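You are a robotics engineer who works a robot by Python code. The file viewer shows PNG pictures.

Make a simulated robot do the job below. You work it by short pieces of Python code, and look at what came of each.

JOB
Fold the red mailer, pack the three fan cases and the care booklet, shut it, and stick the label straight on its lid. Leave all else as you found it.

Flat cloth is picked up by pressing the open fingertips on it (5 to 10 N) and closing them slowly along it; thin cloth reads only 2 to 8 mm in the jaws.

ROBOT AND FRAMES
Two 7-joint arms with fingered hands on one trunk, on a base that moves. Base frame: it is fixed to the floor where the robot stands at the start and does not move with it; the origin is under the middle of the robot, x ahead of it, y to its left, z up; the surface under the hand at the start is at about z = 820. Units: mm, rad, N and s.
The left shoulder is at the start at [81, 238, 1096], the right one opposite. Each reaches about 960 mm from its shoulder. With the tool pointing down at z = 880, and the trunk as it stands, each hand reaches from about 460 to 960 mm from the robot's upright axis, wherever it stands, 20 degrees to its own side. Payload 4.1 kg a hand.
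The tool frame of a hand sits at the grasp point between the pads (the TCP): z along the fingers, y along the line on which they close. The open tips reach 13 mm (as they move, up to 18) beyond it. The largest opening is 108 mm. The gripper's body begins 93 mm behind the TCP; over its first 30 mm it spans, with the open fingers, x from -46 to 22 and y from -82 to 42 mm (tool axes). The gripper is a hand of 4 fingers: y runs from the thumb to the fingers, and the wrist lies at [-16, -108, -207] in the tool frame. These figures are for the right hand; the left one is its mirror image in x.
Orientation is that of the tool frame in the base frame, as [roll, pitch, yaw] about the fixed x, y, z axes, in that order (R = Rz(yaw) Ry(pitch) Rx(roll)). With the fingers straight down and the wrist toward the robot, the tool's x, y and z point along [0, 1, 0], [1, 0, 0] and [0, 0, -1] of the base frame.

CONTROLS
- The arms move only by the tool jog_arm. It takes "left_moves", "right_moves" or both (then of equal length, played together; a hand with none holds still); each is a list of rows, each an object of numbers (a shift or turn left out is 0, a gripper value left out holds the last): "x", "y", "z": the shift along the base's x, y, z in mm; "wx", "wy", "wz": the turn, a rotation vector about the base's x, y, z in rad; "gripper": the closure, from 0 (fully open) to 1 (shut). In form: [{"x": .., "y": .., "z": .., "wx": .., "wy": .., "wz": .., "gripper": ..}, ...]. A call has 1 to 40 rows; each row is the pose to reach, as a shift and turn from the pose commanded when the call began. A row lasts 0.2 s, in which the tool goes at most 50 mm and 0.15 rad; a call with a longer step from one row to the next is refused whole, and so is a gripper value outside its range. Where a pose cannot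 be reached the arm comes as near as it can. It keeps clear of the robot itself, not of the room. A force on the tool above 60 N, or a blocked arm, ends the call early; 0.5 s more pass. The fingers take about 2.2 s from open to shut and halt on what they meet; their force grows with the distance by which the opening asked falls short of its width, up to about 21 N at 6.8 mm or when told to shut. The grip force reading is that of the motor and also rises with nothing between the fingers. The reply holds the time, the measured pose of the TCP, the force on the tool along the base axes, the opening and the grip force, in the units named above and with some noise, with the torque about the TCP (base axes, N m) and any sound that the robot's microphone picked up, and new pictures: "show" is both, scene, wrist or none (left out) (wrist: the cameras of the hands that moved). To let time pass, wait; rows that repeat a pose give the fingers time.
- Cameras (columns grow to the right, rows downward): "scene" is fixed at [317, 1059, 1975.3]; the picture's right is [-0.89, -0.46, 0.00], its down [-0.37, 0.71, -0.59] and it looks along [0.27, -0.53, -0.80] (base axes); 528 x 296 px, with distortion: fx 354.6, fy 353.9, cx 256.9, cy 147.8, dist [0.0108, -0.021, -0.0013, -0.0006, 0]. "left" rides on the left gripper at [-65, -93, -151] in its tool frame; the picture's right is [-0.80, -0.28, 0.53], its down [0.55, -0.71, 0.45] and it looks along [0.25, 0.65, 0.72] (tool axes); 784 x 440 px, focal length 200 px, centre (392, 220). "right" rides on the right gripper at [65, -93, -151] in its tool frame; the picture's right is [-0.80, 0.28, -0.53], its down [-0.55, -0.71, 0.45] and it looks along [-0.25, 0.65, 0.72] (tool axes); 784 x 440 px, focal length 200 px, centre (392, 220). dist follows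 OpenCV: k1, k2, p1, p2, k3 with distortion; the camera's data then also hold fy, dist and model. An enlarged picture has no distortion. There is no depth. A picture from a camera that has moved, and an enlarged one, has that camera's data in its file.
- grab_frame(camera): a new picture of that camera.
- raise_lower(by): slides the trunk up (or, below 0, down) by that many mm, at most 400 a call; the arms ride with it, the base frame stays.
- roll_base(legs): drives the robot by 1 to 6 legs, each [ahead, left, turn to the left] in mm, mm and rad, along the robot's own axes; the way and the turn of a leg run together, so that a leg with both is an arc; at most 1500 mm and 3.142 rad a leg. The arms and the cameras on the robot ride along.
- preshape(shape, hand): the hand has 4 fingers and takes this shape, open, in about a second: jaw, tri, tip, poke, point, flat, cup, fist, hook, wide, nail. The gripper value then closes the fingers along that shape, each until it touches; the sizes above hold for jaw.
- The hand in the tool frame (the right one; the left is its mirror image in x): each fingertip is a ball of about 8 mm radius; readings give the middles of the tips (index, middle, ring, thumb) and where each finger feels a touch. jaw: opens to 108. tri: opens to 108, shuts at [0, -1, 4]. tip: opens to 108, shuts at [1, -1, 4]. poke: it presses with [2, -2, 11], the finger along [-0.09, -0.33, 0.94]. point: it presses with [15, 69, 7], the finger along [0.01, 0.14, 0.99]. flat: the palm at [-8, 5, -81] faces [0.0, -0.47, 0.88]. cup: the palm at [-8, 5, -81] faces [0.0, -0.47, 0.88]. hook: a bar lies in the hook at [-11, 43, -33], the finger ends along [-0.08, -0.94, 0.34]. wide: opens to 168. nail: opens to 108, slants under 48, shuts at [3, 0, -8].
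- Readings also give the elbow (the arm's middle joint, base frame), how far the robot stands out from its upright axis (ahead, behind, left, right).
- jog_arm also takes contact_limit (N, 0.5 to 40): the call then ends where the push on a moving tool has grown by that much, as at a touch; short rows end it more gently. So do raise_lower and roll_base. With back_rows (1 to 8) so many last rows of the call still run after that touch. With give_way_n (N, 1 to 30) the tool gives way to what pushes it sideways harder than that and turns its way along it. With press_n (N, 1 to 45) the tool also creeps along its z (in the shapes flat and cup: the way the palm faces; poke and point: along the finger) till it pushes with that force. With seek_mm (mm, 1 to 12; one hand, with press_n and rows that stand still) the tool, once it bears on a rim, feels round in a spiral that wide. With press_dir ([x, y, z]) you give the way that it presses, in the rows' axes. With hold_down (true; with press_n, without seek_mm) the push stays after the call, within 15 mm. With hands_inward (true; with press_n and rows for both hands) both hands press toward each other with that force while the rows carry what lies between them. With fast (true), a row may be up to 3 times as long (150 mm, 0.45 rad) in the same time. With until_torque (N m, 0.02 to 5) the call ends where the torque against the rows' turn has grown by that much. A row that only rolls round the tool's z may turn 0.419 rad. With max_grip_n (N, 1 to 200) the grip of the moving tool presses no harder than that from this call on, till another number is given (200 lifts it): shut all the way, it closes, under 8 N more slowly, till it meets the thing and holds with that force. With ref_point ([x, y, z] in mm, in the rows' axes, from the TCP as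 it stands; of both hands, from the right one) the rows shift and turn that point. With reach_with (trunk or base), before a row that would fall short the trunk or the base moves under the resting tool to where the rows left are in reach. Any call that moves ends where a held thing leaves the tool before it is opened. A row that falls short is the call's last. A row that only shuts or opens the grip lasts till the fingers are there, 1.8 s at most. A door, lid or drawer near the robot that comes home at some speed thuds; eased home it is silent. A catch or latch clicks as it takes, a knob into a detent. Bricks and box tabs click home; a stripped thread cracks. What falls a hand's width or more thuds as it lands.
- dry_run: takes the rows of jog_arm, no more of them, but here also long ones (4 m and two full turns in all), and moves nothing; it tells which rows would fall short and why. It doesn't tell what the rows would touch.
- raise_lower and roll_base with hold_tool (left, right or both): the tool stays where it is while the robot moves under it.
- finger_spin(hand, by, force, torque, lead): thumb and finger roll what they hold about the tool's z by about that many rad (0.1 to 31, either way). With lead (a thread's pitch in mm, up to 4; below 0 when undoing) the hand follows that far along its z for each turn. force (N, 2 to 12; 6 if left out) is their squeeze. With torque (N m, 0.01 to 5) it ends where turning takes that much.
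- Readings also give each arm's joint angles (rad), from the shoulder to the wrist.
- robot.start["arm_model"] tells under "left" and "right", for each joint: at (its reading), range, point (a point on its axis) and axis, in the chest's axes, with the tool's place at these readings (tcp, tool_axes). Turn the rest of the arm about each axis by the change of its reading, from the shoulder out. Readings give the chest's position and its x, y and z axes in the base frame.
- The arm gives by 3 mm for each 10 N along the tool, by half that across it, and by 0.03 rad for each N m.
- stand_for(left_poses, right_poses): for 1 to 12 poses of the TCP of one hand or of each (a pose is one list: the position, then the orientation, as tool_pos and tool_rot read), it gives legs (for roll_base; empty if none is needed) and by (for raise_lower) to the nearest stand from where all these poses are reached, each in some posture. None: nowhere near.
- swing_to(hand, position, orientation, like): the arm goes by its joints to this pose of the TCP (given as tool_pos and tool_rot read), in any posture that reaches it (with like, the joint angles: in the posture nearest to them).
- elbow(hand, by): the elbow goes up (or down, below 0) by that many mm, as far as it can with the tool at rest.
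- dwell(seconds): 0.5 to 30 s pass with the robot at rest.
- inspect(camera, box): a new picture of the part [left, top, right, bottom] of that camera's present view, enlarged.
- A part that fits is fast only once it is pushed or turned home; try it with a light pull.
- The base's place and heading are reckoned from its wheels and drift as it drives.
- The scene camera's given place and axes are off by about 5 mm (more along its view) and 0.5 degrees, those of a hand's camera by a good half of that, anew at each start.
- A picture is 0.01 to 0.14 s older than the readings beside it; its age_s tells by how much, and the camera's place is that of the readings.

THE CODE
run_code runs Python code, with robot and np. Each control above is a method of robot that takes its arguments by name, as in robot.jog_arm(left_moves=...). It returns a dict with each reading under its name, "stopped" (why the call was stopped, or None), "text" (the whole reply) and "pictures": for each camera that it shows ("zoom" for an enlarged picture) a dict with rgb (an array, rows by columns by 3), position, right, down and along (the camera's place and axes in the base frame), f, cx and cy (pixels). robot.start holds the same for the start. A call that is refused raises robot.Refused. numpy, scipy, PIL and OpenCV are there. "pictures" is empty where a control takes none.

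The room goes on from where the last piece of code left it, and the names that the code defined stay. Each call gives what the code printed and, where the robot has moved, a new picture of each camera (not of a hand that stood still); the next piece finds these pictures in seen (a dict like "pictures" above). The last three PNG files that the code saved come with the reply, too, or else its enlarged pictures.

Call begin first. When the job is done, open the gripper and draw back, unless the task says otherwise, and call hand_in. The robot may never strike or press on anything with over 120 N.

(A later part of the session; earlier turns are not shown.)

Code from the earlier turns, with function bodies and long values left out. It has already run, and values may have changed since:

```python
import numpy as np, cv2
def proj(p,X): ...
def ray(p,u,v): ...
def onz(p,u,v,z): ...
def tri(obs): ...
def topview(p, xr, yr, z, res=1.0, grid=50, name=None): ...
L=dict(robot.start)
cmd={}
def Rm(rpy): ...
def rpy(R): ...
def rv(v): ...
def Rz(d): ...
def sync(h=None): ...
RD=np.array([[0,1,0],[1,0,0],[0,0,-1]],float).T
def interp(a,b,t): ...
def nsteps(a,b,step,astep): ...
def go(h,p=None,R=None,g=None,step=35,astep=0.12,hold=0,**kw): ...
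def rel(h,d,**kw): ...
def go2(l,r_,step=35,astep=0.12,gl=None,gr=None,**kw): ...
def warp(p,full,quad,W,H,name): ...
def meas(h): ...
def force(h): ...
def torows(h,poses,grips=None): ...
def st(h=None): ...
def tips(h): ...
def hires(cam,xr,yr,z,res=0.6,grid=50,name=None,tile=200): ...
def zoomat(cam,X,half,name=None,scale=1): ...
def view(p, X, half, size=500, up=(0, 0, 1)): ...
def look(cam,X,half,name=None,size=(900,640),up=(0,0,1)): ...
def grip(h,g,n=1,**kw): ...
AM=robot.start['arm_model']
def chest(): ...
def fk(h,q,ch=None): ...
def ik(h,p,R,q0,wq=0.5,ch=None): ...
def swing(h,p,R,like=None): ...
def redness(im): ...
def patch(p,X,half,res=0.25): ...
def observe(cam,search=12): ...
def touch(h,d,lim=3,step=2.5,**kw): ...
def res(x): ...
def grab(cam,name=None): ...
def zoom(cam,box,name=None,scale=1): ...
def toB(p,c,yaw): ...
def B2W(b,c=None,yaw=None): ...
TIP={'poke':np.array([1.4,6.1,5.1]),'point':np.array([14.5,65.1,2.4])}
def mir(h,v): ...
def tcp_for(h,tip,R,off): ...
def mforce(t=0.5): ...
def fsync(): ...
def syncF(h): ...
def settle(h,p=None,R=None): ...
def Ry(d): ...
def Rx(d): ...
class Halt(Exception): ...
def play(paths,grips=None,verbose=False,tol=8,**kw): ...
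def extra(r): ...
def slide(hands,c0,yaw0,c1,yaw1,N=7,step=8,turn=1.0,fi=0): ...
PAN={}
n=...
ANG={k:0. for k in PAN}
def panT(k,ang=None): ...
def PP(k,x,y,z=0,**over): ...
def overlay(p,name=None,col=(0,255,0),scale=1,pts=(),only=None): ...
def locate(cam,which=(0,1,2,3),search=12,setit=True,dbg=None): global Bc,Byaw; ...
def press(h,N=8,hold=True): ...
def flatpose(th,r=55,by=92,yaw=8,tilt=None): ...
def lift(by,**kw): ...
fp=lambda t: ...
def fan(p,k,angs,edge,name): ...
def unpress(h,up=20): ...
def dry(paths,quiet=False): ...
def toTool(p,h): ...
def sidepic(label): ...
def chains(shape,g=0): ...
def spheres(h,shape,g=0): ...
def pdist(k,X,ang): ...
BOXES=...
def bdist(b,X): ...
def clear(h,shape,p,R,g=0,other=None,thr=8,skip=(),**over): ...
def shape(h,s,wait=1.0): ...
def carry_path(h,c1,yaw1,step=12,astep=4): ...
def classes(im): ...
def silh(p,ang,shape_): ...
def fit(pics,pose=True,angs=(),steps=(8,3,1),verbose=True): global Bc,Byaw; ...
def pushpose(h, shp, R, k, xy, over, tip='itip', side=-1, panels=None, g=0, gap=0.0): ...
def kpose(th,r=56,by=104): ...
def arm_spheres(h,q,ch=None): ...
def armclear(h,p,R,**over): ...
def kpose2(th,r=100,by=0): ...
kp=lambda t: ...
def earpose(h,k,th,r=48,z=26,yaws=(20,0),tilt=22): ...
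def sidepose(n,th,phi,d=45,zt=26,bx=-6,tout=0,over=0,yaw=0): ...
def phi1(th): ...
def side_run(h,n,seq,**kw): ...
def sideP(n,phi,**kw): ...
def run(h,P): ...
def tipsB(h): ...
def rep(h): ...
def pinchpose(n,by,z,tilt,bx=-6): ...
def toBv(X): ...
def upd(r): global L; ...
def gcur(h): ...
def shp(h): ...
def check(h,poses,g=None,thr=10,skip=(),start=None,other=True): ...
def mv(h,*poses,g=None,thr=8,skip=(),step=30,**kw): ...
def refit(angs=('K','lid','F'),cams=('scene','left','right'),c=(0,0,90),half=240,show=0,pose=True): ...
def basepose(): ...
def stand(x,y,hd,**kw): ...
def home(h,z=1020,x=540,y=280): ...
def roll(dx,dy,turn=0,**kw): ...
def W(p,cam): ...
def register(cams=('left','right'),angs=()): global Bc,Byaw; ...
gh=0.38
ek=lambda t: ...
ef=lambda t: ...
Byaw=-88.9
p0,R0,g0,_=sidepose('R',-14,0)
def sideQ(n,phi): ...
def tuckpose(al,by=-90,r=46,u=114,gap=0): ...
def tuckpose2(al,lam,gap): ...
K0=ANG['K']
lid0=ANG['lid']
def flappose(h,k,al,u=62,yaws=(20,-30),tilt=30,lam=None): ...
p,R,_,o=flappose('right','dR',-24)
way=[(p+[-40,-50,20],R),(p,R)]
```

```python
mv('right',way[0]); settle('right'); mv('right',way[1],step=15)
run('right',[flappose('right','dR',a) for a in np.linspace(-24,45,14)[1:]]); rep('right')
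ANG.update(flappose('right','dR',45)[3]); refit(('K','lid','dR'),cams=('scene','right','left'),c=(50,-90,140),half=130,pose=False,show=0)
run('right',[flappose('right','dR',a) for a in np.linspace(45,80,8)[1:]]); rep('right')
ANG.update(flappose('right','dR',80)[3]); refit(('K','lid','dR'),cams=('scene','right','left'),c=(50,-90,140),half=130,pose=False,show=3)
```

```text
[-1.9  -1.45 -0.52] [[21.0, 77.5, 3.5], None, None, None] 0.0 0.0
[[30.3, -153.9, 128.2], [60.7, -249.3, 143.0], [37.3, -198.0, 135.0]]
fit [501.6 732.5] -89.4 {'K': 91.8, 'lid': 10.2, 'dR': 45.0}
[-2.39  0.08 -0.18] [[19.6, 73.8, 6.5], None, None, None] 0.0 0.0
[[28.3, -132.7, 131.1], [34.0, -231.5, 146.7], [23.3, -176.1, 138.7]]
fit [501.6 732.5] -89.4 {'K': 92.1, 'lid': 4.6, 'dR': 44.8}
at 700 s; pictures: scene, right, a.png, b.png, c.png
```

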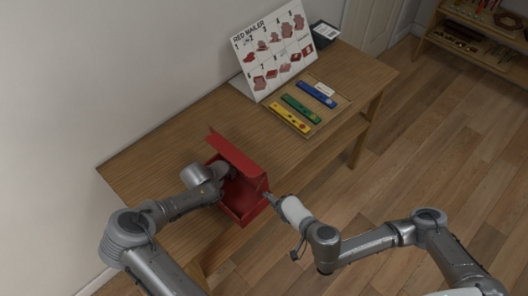

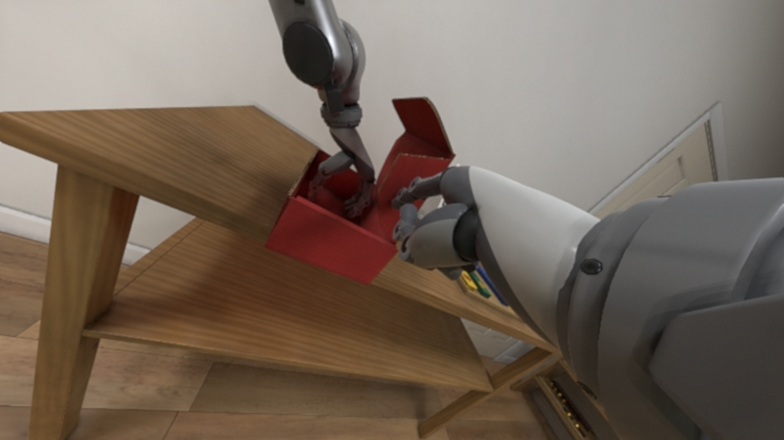

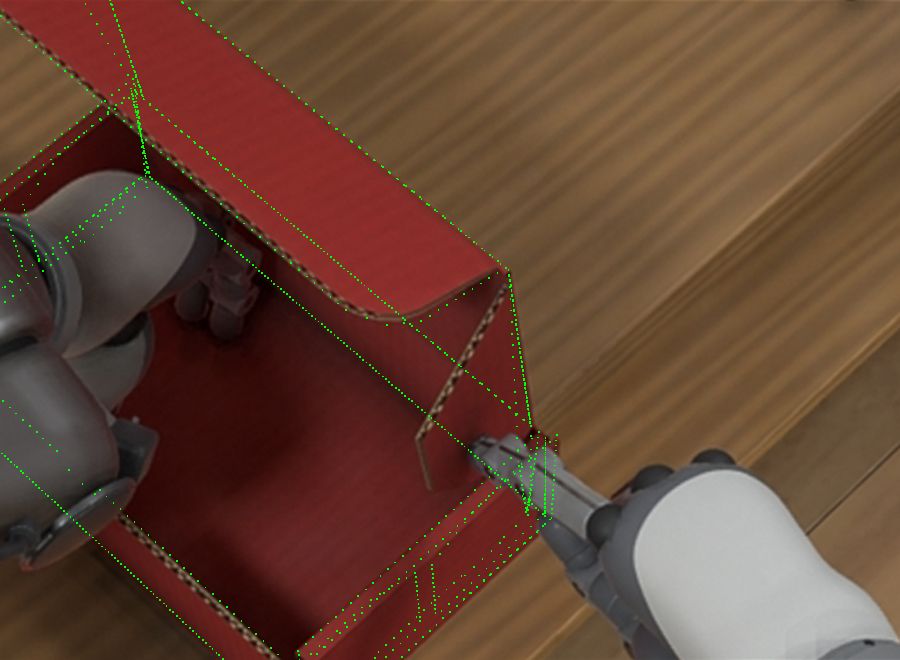

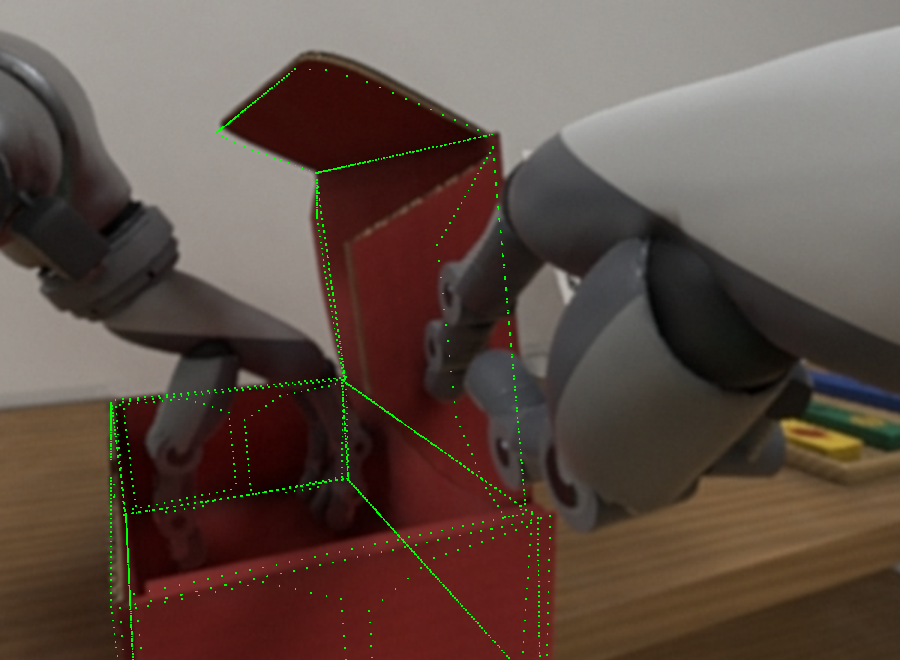

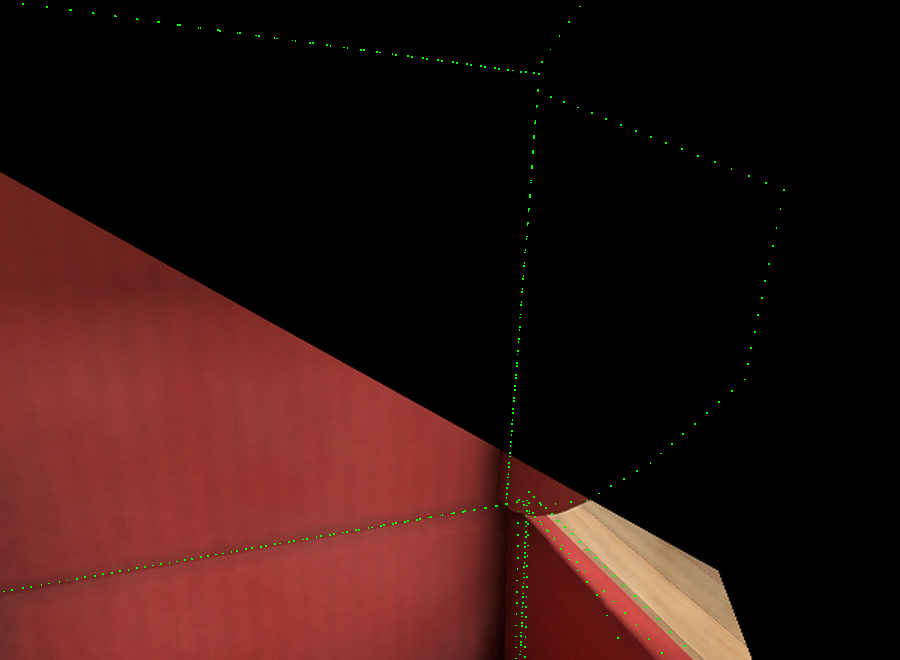

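```python
run('right',[flappose('right','dR',a) for a in np.linspace(80,124,10)[1:]]); rep('right')
ANG.update(flappose('right','dR',124)[3]); refit(('K','lid'),cams=('scene','right','left'),c=(50,-60,140),half=160,pose=False)
fan(look('scene',B2W([40,-100,160]),70),'dR',range(90,141,10),[(255,-181.5),(206,-181.5)],'a.png')
run('right',[flappose('right','dR',a,lam=l) for a,l in zip(np.linspace(124,72,10)[1:],np.linspace(-7,0,10)[1:])]); rel('right',[-30,0,0],step=10); upd(robot.dwell(seconds=1))
ANG.update(dR=88,lid=0,K=89); refit(('K','lid'),cams=('scene','right','left'),c=(50,-60,140),half=160,pose=False)
fan(look('scene',B2W([40,-110,160]),60),'dR',range(70,111,5),[(255,-181.5),(206,-181.5)],'b.png'); fan(look('right',B2W([40,-110,160]),60),'dR',range(70,111,10),[(255,-181.5),(206,-181.5)],'c.png')
```

```text
[-2.28  0.63  0.21] [[11.7, 77.6, 3.2], None, None, None] 0.0 0.0
[[39.6, -90.5, 144.4], [16.8, -188.7, 157.8], [22.6, -132.7, 149.8]]
fit [501.6 732.5] -89.4 {'K': 83.4, 'lid': 3.8}
fit [501.6 732.5] -89.4 {'K': 86.6, 'lid': 0.0}
at 708 s; pictures: scene, right, a.png, b.png, c.png
```

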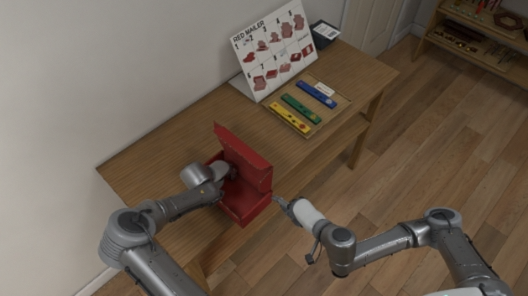

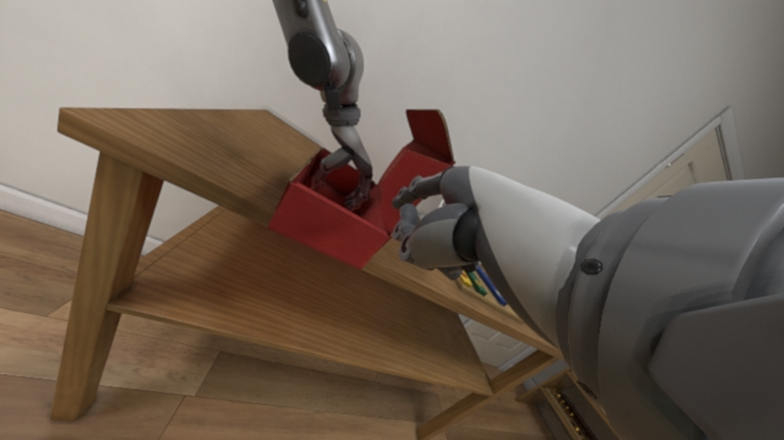

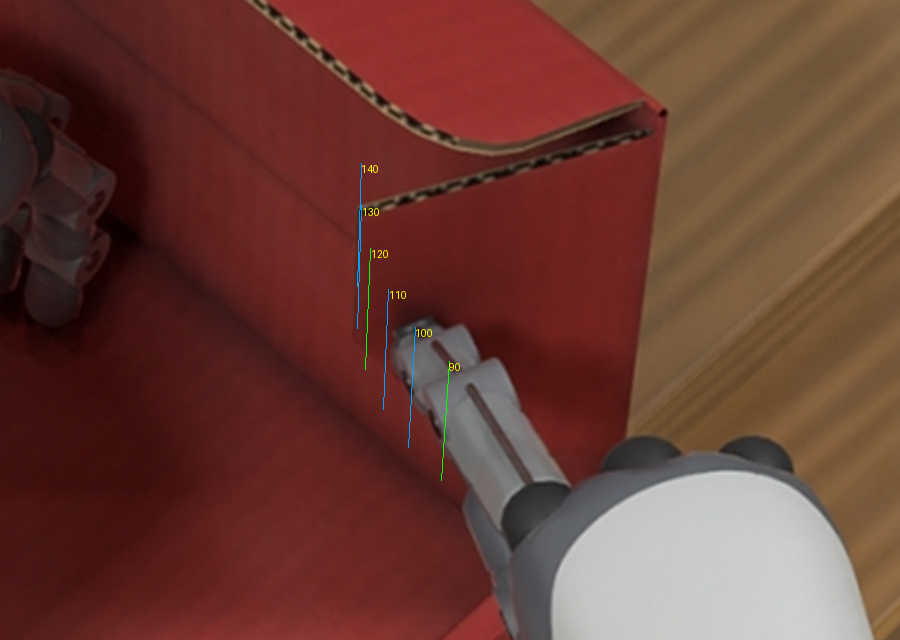

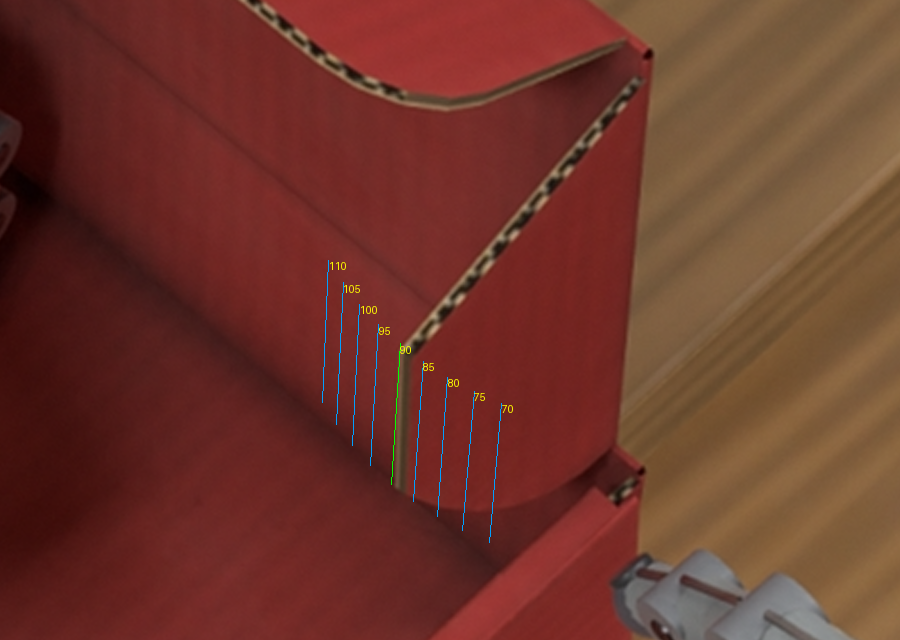

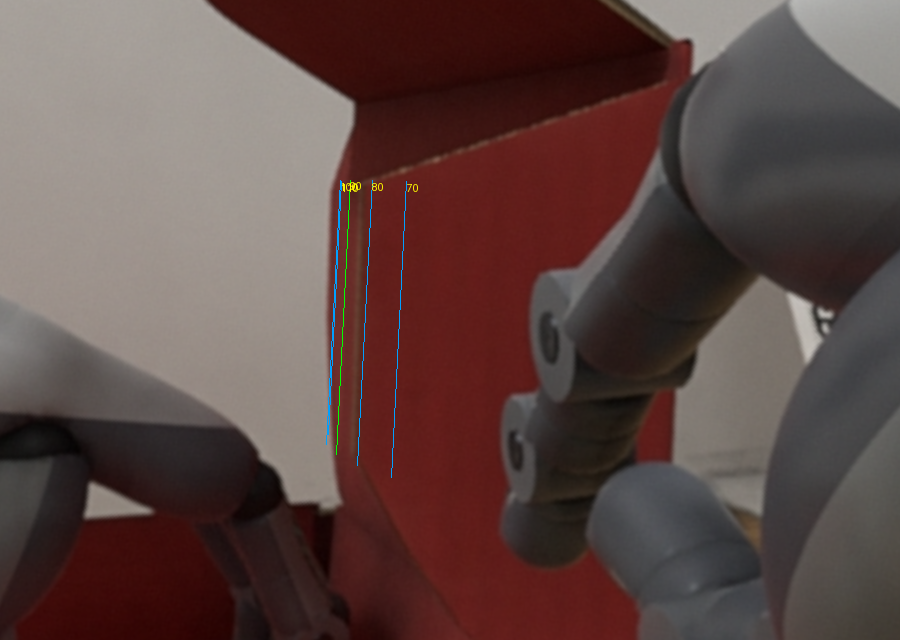

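```python
ANG.update(dR=89,dL=-6)
mv('right',(cmd['right'][0]+[-20,-130,30],Rz(-10)@Ry(-20)@RD),home('right')); shape('right','jaw')
unpress('left',95); grip('left',0.6)
refit(('K','lid','F'),cams=('scene','left','right'))
Rg=Rz(Byaw)@RD; pg=PP('F',-72-48,48)
mv('left',(pg+[0,0,62],Rg)); settle('left'); go('left',pg,Rg,step=15,contact_limit=4)
grip('left',1,3,max_grip_n=12); st('left'); print(extra(L))
P=carry_path('left',[565,700],27,astep=2.5); assert dry({'left':P})
run('left',[(p,R,1) for p,R in P]); Bc=np.array([565,700.]); Byaw=24
refit(('K',),cams=('scene','left'),show=2)
```

```text
fit [503.  731.9] -88.7 {'K': 86.6, 'lid': 0.0, 'F': 87.4}
left t 726.5 pos [549.7 806.8 868.5] y [ 0.02 -1.    0.  ] z [ 0. -0. -1.] F [-0.1 -0.4  1.1] gap 0.0 gf 12.4 stop None
left_mean force: [-0.05, -0.06, -0.07] | left_touch: [[-8.5, -0.7, 5.3], [9.5, -0.9, 3.2], [27.8, -1.2, -0.6], [-0.4, -4.5, 2.9]] | right_mean force: [0.16, 0.19, -0.09]
Traceback (most recent call last):
  File "code101", line 9, in <module>
    P=carry_path('left',[565,700],27,astep=2.5); assert dry({'left':P})
                                                        ~~~^^^^^^^^^^^^
  File "code41", line 3, in dry
    r=robot.dry_run(**{h+'_moves':torows(h,P) for h,P in paths.items()}); t=r['text'].split('\n')
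Refused: the rows must be a list of 1 to 40 entries
at 726 s; pictures: scene, right, left, 1492_zoom.png, 1495_zoom.png, 1498_zoom.png
```

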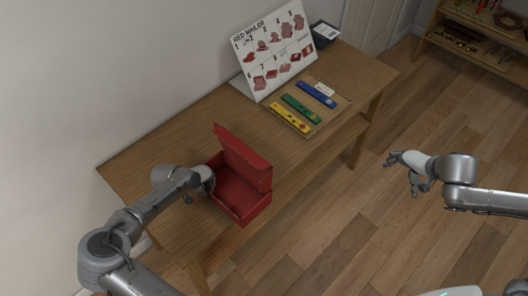

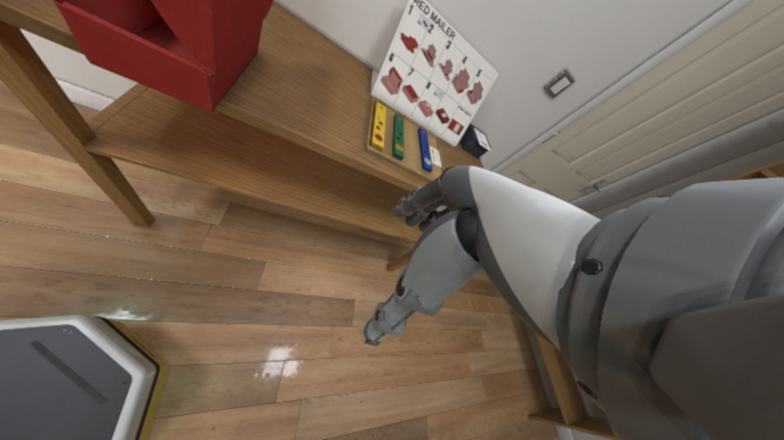

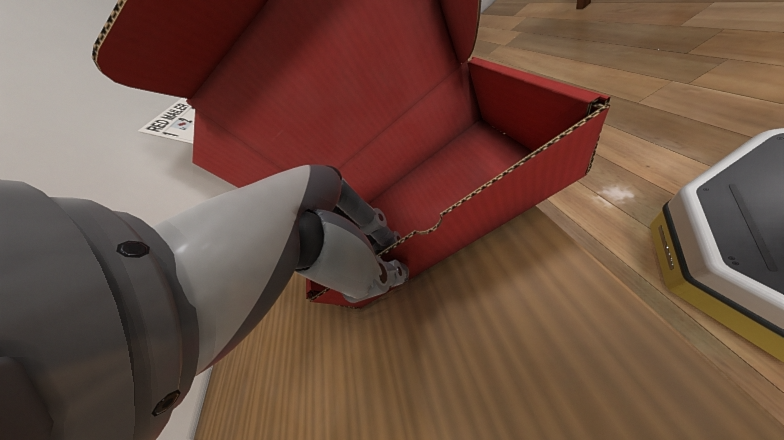

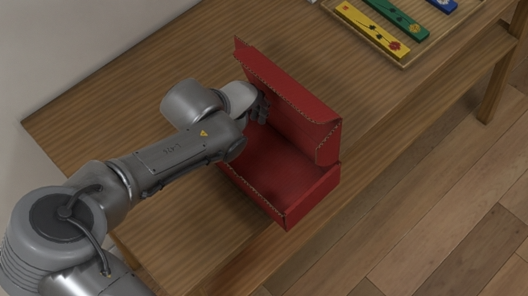

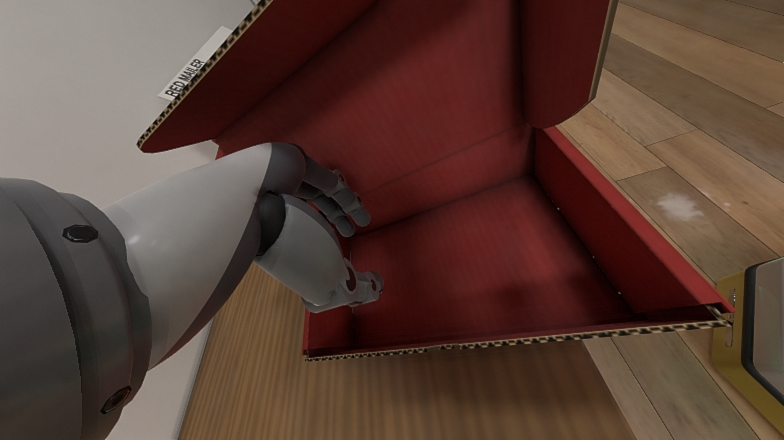

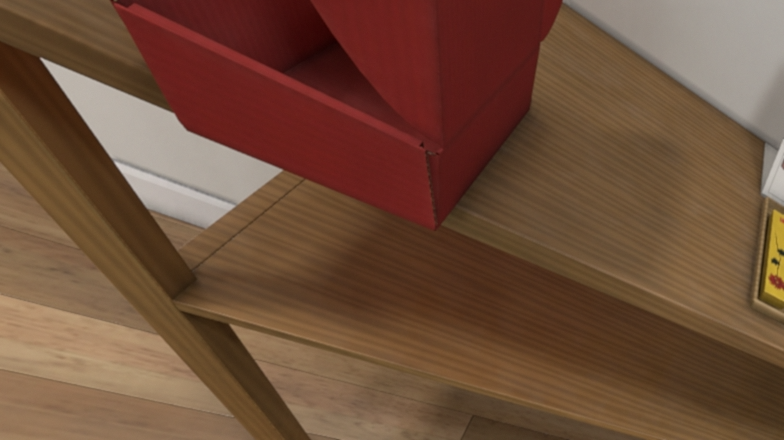

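```python
print(PAN); print(BOXES); print(TIP); print(K0,lid0)
v=look('scene',[560,560,850],520,'a.png',size=(1000,640))
```

```text
{'base': (None, None, None, [(-72, -128.7), (72, -128.7), (72, 128.7), (-72, 128.7)]), 'F': ('base', (-72, 0), (0, 1), [(-72, -126), (-72, 126), (-145.5, 126), (-145.5, 13), (-135, 8), (-133, 0), (-135, -8), (-145.5, -13), (-145.5, -126)]), 'K': ('base', (72, 0), (0, -1), [(72, -126), (72, 126), (145, 126), (145, -126)]), 'lid': ('K', (145, 0), (0, -1), [(145, -117.5), (145, 117.5), (285.5, 117.5), (285.5, -117.5)]), 'tuck': ('lid', (285.5, 0), (0, -1), [(285.5, -116), (285.5, 116), (332, 116), (344, 110), (351, 96), (351, -96), (344, -110), (332, -116)]), 'eFL': ('F', (0, 126), (1, 0), [(-75.5, 126), (-75.5, 190), (-79, 193.5), (-128, 193.5), (-141, 169), (-143.5, 126)]), 'eKL': ('K', (0, 126), (1, 0), [(75, 126), (75, 190), (78.5, 193.5), (127, 193.5), (140, 169), (143, 126)]), 'SL': ('base', (0, 128.7), (1, 0), [(-73, 128.7), (73, 128.7), (73, 202.7), (-73, 202.7)]), 'spL': ('SL', (0, 202.7), (1, 0), [(-69, 202.7), (69, 202.7), (69, 209), (-69, 209)]), 'IL': ('spL', (0, 209), (1, 0), [(-69, 209), (69, 209), (66, 280.3), (51, 280.3), (49, 283), (27, 283), (25, 280.3), (-25, 280.3), (-27, 283), (-49, 283), (-51, 280.3), (-66, 280.3)]), 'dL': ('lid', (0, 117.5), (1, 0), [(147.5, 117.5), (149, 130), (156, 145), (175, 162), (206, 181.5), (255, 181.5), (281, 117.5)]), 'eFR': ('F', (0, -126), (-1, 0), [(-75.5, -126), (-75.5, -190), (-79, -193.5), (-128, -193.5), (-141, -169), (-143.5, -126)]), 'eKR': ('K', (0, -126), (-1, 0), [(75, -126), (75, -190), (78.5, -193.5), (127, -193.5), (140, -169), (143, -126)]), 'SR': ('base', (0, -128.7), (-1, 0), [(-73, -128.7), (73, -128.7), (73, -202.7), (-73, -202.7)]), 'spR': ('SR', (0, -202.7), (-1, 0), [(-69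, -202.7), (69, -202.7), (69, -209), (-69, -209)]), 'IR': ('spR', (0, -209), (-1, 0), [(-69, -209), (69, -209), (66, -280.3), (51, -280.3), (49, -283), (27, -283), (25, -280.3), (-25, -280.3), (-27, -283), (-49, -283), (-51, -280.3), (-66, -280.3)]), 'dR': ('lid', (0, -117.5), (-1, 0), [(147.5, -117.5), (149, -130), (156, -145), (175, -162), (206, -181.5), (255, -181.5), (281, -117.5)])}
{'table': ([418, -300, 790], [957, 1025, 820.5]), 'wall': ([965, -2000, 0], [1100, 3000, 2500]), 'tray': ([470, 60, 820], [750, 350, 848]), 'card': ([757, -100, 820], [950, 350, 1100])}
{'poke': array([1.4, 6.1, 5.1]), 'point': array([14.5, 65.1,  2.4]), 'flat': array([-11., 114., -20.])}
90.0 -1.0
at 726 s; pictures: a.png
```

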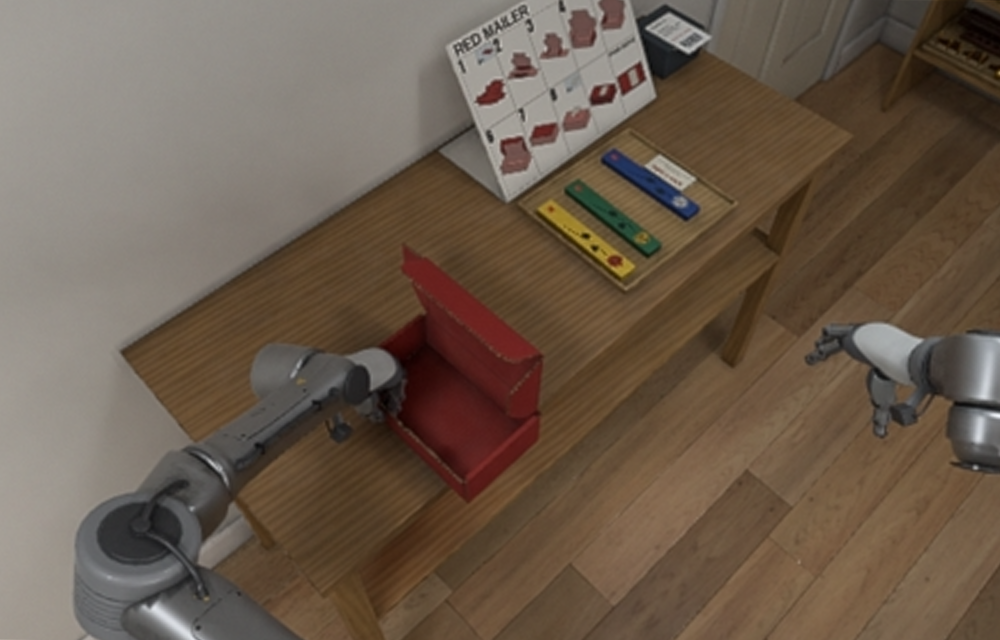

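```python
P=carry_path('left',[565,700],27,astep=2.5)
print(len(P)); ok=dry({'left':P[::2]})
print(P[-1][0], L['left joint angles'] if 'left joint angles' in L else [k for k in L.keys()])
```

```text
47
dry: every row is in reach
[477.12 709.09 869.15] ['stopped', 'text', 'clock', 'left_tool_pos', 'left_tool_rot', 'left_wrist_force', 'left_mean force', 'left_torque', 'left_finger_gap', 'left_finger_force', 'left_shape', 'left_fingertips', 'left_touch', 'left_joint angles', 'left_elbow', 'right_tool_pos', 'right_tool_rot', 'right_wrist_force', 'right_mean force', 'right_torque', 'right_finger_gap', 'right_finger_force', 'right_shape', 'right_fingertips', 'right_joint angles', 'right_elbow', "left joints allow a turn about the tool's z of", 'trunk travel left (down, up)', 'robot x, y, heading', 'stands out', 'chest position', 'chest axes']
at 726 s; pictures: scene
```

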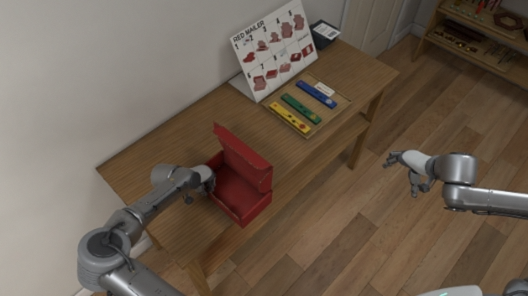

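```python
run('left',[(p,R,1) for p,R in P]); st('left')
Bc=np.array([565.,700.]); Byaw=24.
refit((),cams=('scene','left'),show=2)
print(Bc,Byaw)
```

```text
left t 737.7 pos [476.1 707.3 868.6] y [ 0.89  0.45 -0.  ] z [-0.01  0.   -1.  ] F [ 0.9 -0.9  0.1] gap 0.2 gf 12.5 stop None
fit [558.4 693. ] 25.0 {}
[558.4 693. ] 24.980000000000004
at 738 s; pictures: scene, left, a.png, b.png
```

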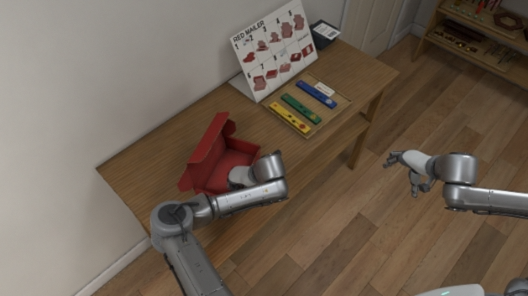

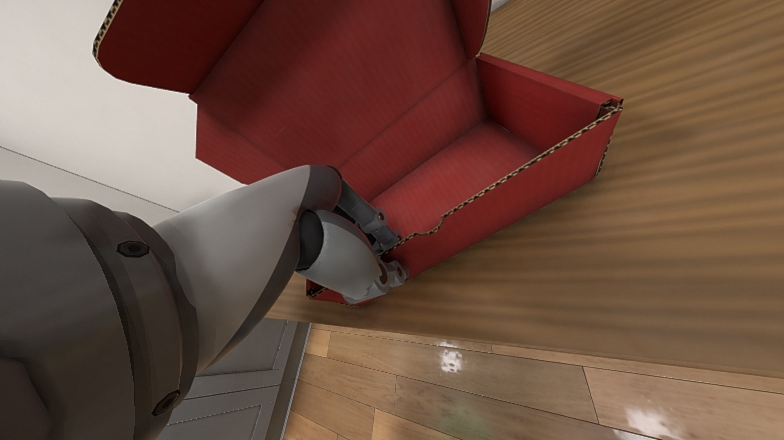

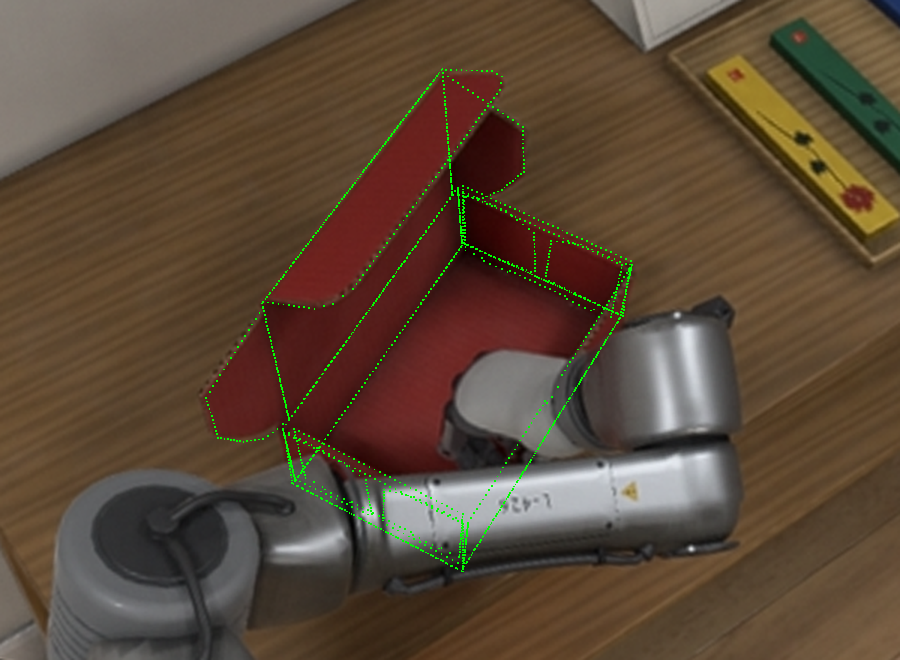

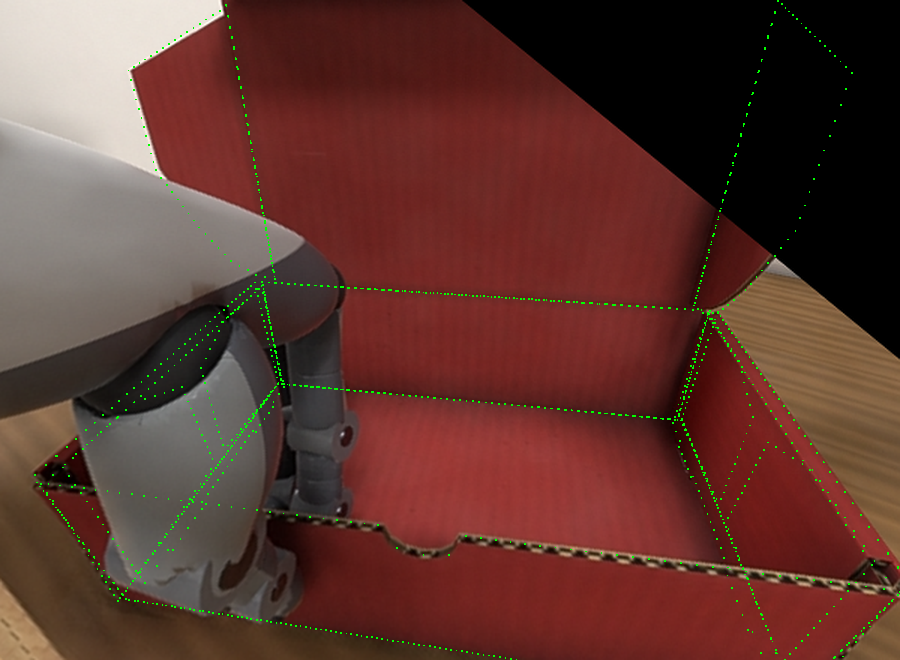

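```python
try: grip('left',0.6,2,max_grip_n=200)
except Halt as e: print(e)
sync('left'); p,R=cmd['left']
print(tipsB('left'))
print(check('left',[(p+[0,0,50],R)],thr=6))
mv('left',(p+[0,0,50],R),skip=('F',),thr=4)
p1=p+[0,0,130]+Rz(Byaw)@np.array([-40,0,0])
mv('left',(p1,R)); st('left')
print(basepose(), L['left_joint angles'], L['chest position'])
```

```text
[[-39.54  39.88  43.45]
 [-39.46  58.39  43.64]
 [-38.76  76.41  47.53]
 [-98.45  48.08  44.12]]
{}
left t 741.6 pos [442.  691.9 995.5] y [0.89 0.45 0.  ] z [-0.  0. -1.] F [-0.6 -0.2  0.1] gap 43.0 gf 0.0 stop None
(array([-197.25,  928.71,    0.  ]), np.float64(-34.73915935690491)) [1.599, 0.822, -1.573, 1.904, 1.253, -1.789, 2.468] [90.3, 942.6, 1193.3]
at 742 s; pictures: scene, left
```

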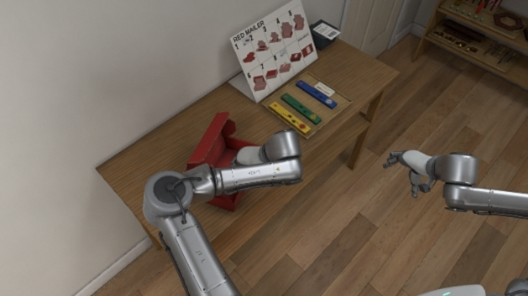

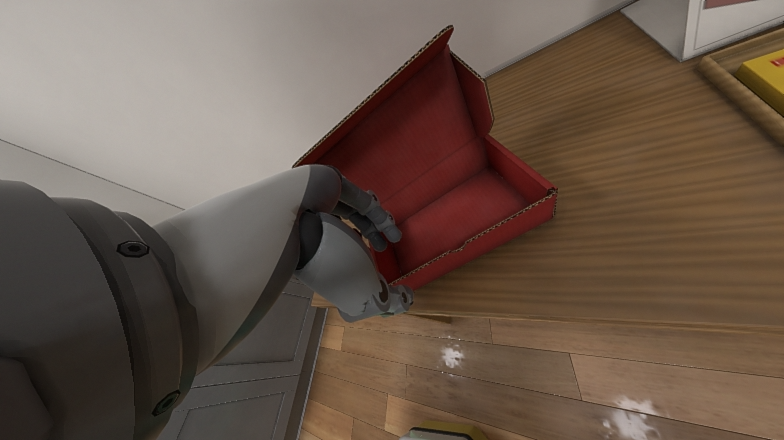

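```python
K0,lid0=ANG['K'],ANG['lid']
print(K0,lid0)
for al in (-6,20,40,70,95,124):
    p,R,g,o=flappose('left','dL',al,yaws=(-85,-35))
    print(al,p.round(),clear('left','point',p,R,0,thr=5,**o))
print(L['stands out'])
```

```text
86.6 0.0
-6 [582. 947. 922.] {'dL': ('itip', -0.0)}
20 [545. 932. 922.] {'dL': ('itip', -0.0)}
40 [520. 914. 918.] {'dL': ('itip', -0.0)}
70 [511. 892. 920.] {'dL': ('itip', 0.0)}
95 [509. 871. 926.] {'dL': ('itip', -0.0)}
124 [522. 847. 931.] {'dL': ('itip', -0.0)}
[706.0, 289.0, 458.0, 666.0]
at 742 s; pictures: none, as the robot has not moved
```

```python
def chest_at(x,y,hd,dz=0):
    c,C=chest(); b,h0=basepose(); Q=Rz(hd-h0)
    return np.array([x,y,dz])+Q@(c-b), Q@C
def testpath(h,poses,ch,q0=None):
    q=np.array(L[h+'_joint angles']) if q0 is None else q0; rng=np.array(AM[h]['range']); out=[]
    for p,R in poses:
        q,e=ik(h,p,R,q,ch=ch); m=np.minimum(q-rng[:,0],rng[:,1]-q); out.append((round(e,1),int(np.argmin(m))+1,round(float(m.min()),2)))
    return out,q
FP=[flappose('left','dL',al,yaws=(-85,-35))[:2] for al in (-6,20,40,70,95,124)]
hold=[(B2W((-2,-45,12)),Rz(Byaw+15)@RD)]
print(np.array(AM['left']['range']).T)
for c in [(-100,700,0),(-100,800,-10),(-80,850,-15),(-60,760,0)]:
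    ch=chest_at(*c); print(c)
    o,q=testpath('left',FP,ch); print('  L',o,q.round(2))
    o,q=testpath('right',hold,ch); print('  R',o,q.round(2))
for yw in (-15,0,15,30): print(yw,clear('right','jaw',B2W((-2,-45,12)),Rz(Byaw+yw)@RD,0.38,thr=12,skip=('base','table'),other=('point',*FP[-1])))
```

```text
[[-1.15 -0.4  -2.57  0.03 -2.86 -2.01 -3.  ]
 [ 2.97  2.57  2.57  2.51  2.86  2.01  3.  ]]
(-100, 700, 0)
  L [(np.float64(0.0), 3, 0.63), (np.float64(0.0), 3, 0.7), (np.float64(0.0), 4, 0.78), (np.float64(0.0), 4, 0.57), (np.float64(0.0), 4, 0.46), (np.float64(0.0), 4, 0.4)] [ 0.64  1.1  -1.04  2.12  0.09 -0.51  1.13]
  R [(np.float64(0.0), 4, 0.78)] [ 1.09  0.72 -1.33  1.73  0.82 -0.85  0.73]
(-100, 800, -10)
  L [(np.float64(0.0), 3, 0.75), (np.float64(0.0), 4, 0.76), (np.float64(0.0), 4, 0.55), (np.float64(0.0), 4, 0.41), (np.float64(0.0), 4, 0.33), (np.float64(0.0), 4, 0.3)] [ 0.53  1.04 -0.95  2.22 -0.01 -0.77  1.18]
  R [(np.float64(0.0), 4, 0.89)] [ 1.14  0.67 -1.34  1.62  1.02 -0.77  0.44]
(-80, 850, -15)
  L [(np.float64(0.0), 3, 0.83), (np.float64(0.0), 4, 0.59), (np.float64(0.0), 4, 0.42), (np.float64(0.0), 4, 0.3), (np.float64(0.0), 4, 0.23), (np.float64(0.0), 4, 0.22)] [ 0.45  0.97 -0.9   2.3  -0.08 -0.94  1.17]
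  R [(np.float64(0.0), 4, 0.89)] [ 1.14  0.66 -1.33  1.62  1.09 -0.76  0.32]
(-60, 760, 0)
  L [(np.float64(0.0), 3, 0.7), (np.float64(0.0), 4, 0.79), (np.float64(0.0), 4, 0.58), (np.float64(0.0), 4, 0.42), (np.float64(0.0), 4, 0.33), (np.float64(0.0), 4, 0.29)] [ 0.67  1.01 -1.12  2.23 -0.03 -0.71  1.21]
  R [(np.float64(0.0), 4, 0.6)] [ 1.    0.89 -1.31  1.91  0.78 -0.84  0.74]
-15 {'F': ('t1', 11.9)}
0 {'F': ('t1', 10.7), 'K': ('m0', 11.0)}
15 {'K': ('m0', 10.3)}
30 {'K': ('r1', 10.2)}
at 742 s; pictures: none, as the robot has not moved
```

```python
mv('left',home('left',z=1030,x=530),g=0.3)
stand(-100,700,0)
st('left'); st('right')
register()
refit(('K','lid','dL'),show=3,pose=False)
print(Bc,Byaw,ANG)
```

```text
base [-109.44  694.66    0.  ] -1.5 None
left t 746.9 pos [ 431.6  959.9 1030.8] y [ 0.96 -0.27 -0.  ] z [-0.   -0.01 -1.  ] F [ 0.3  0.2 -0.3] gap 76.7 gf 0.0 stop None
right t 746.9 pos [ 430.2  402.9 1019. ] y [ 0.97  0.24 -0.  ] z [-0.  0. -1.] F [ 1.2 -1.1  0. ] gap 103.9 gf 0.0 stop None
fit [559.  695.4] 25.1 {}
fit [557. 695.] 24.2 {}
scene shift [2.  0.4] 0.91  table edge x at box: 418.1497708520818
fit [559.  695.4] 25.1 {'K': 86.6, 'lid': 0.0, 'dL': -5.6}
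[559.  695.4] 25.120000000000005 {'base': 0.0, 'F': 87.4, 'K': 86.6, 'lid': 0.0, 'tuck': 65.4, 'eFL': 90, 'eKL': 90, 'SL': 90, 'spL': 90, 'IL': 89, 'dL': -5.6, 'eFR': 90, 'eKR': 90, 'SR': 90, 'spR': 90, 'IR': 89, 'dR': 89}
at 747 s; pictures: scene, right, left, a.png, b.png, c.png
```

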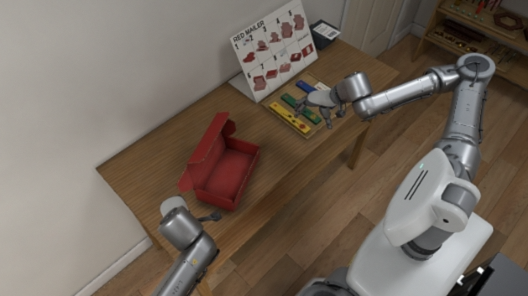

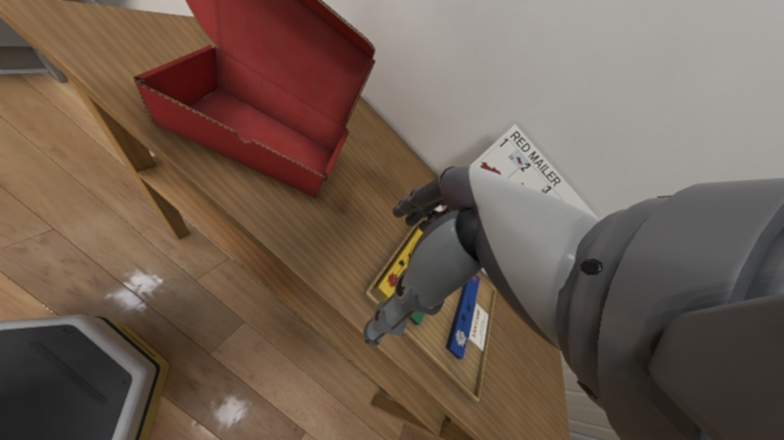

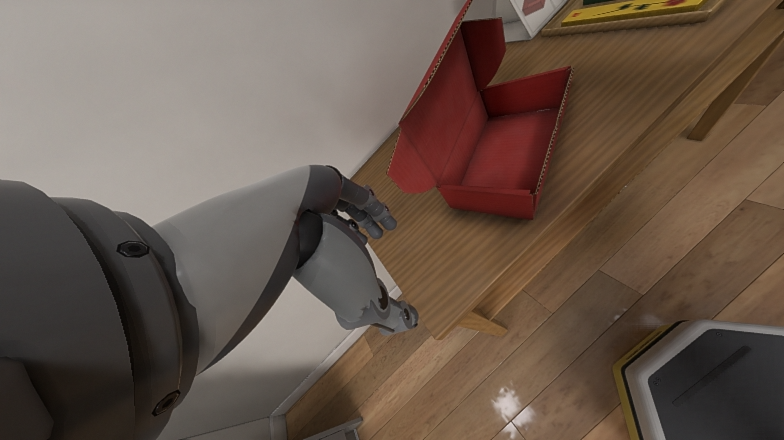

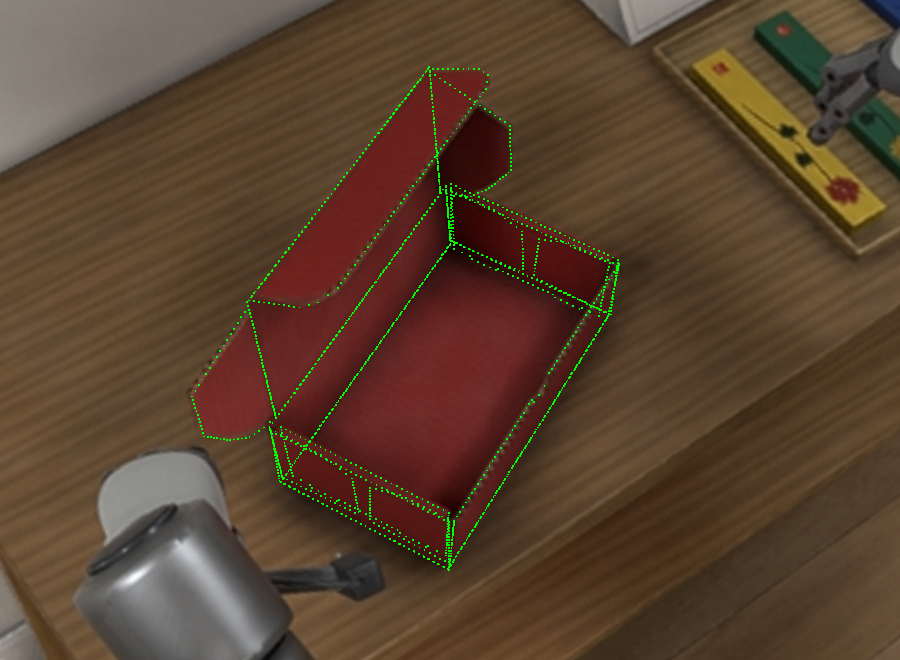

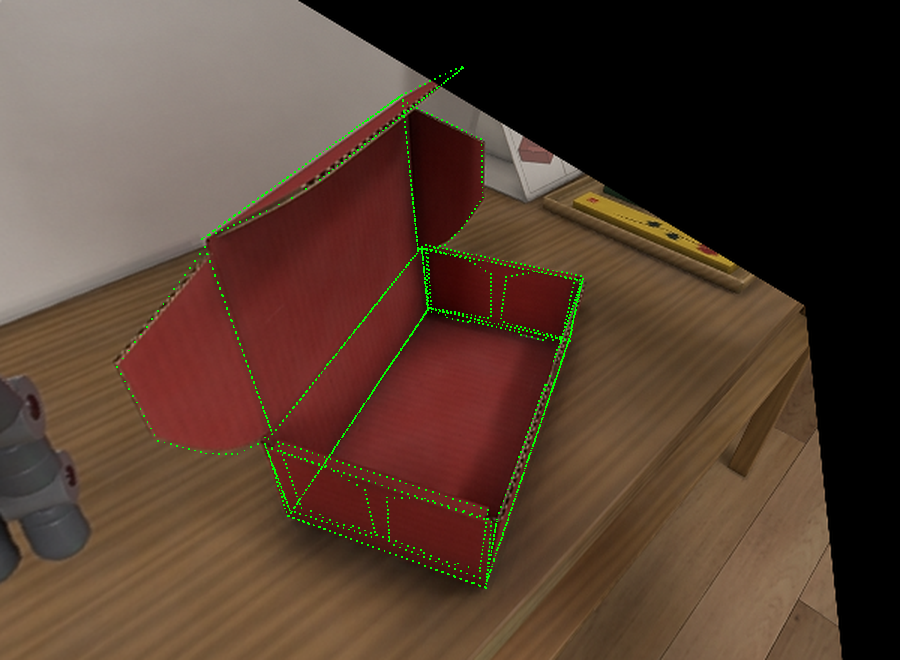

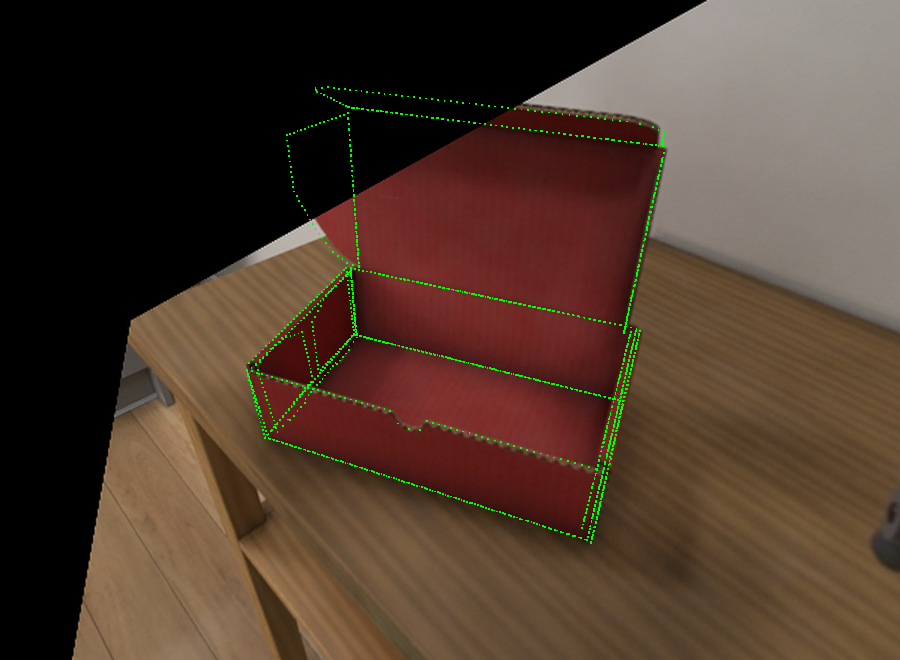

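```python
Rh=Rz(Byaw+12)@RD
mv('right',(B2W((-25,-45,150)),Rh),g=0.38)
mv('right',(B2W((-2,-45,100)),Rh),(B2W((-2,-45,24)),Rh),g=0.38,thr=5,skip=('base','table'))
press('right',16)
shape('left','point'); settle() if False else None
p0,R0,_,o=flappose('left','dL',-6,yaws=(-85,-35))
n=-panT('dL')[0][:,2]
pa=p0+n*25
out=Rz(Byaw)@np.array([0,1.,0])
print(check('left',[(pa+out*50+[0,0,90],R0),(pa+out*30,R0),(pa,R0)]))
mv('left',(pa+out*50+[0,0,90],R0),(pa+out*30,R0),(pa,R0)); st('left')
print(tipsB('left'))
```

```text
Traceback (most recent call last):
  File "code110", line 2, in <module>
    mv('right',(B2W((-25,-45,150)),Rh),g=0.38)
    ~~^^^^^^^^^^^^^^^^^^^^^^^^^^^^^^^^^^^^^^^^
  File "code78", line 20, in mv
    if w: raise Halt('path too close: %s'%w)
          ^^^^^^^^^^^^^^^^^^^^^^^^^^^^^^^^^^
Halt: path too close: {'tuck': ('m0', 7.5)}
at 747 s; pictures: none, as the robot has not moved
```

```python
Rh=Rz(Byaw+12)@RD
mv('right',(B2W((-60,-45,135)),Rh),g=0.38)
mv('right',(B2W((-12,-45,95)),Rh),(B2W((-2,-45,75)),Rh),(B2W((-2,-45,24)),Rh),g=0.38,thr=5,skip=('base','table'))
press('right',16)
shape('left','point')
p0,R0,_,o=flappose('left','dL',-6,yaws=(-85,-35))
n=-panT('dL')[0][:,2]
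pa=p0+n*25
out=Rz(Byaw)@np.array([0,1.,0])
print(check('left',[(pa+out*50+[0,0,90],R0),(pa+out*30,R0),(pa,R0)]))
mv('left',(pa+out*50+[0,0,90],R0),(pa+out*30,R0),(pa,R0)); st('left')
print(tipsB('left'))
```

```text
right t 755.3 pos [581.5 652.  836.1] y [0.79 0.61 0.01] z [ 0.01  0.   -1.  ] F [-0.3  0.3 17.4] gap 66.3 gf 0.0 stop None
{}
left t 763.6 pos [605.2 957.9 920.1] y [ 0.08 -0.86  0.5 ] z [ 0.04 -0.5  -0.86] F [-0.7  0.5 -0.4] gap 103.7 gf 0.1 stop None
[[118.62 168.28 132.49]
 [176.12 249.73 147.36]
 [193.81 250.03 152.08]
 [137.72 208.22 141.72]]
at 764 s; pictures: scene, right, left
```

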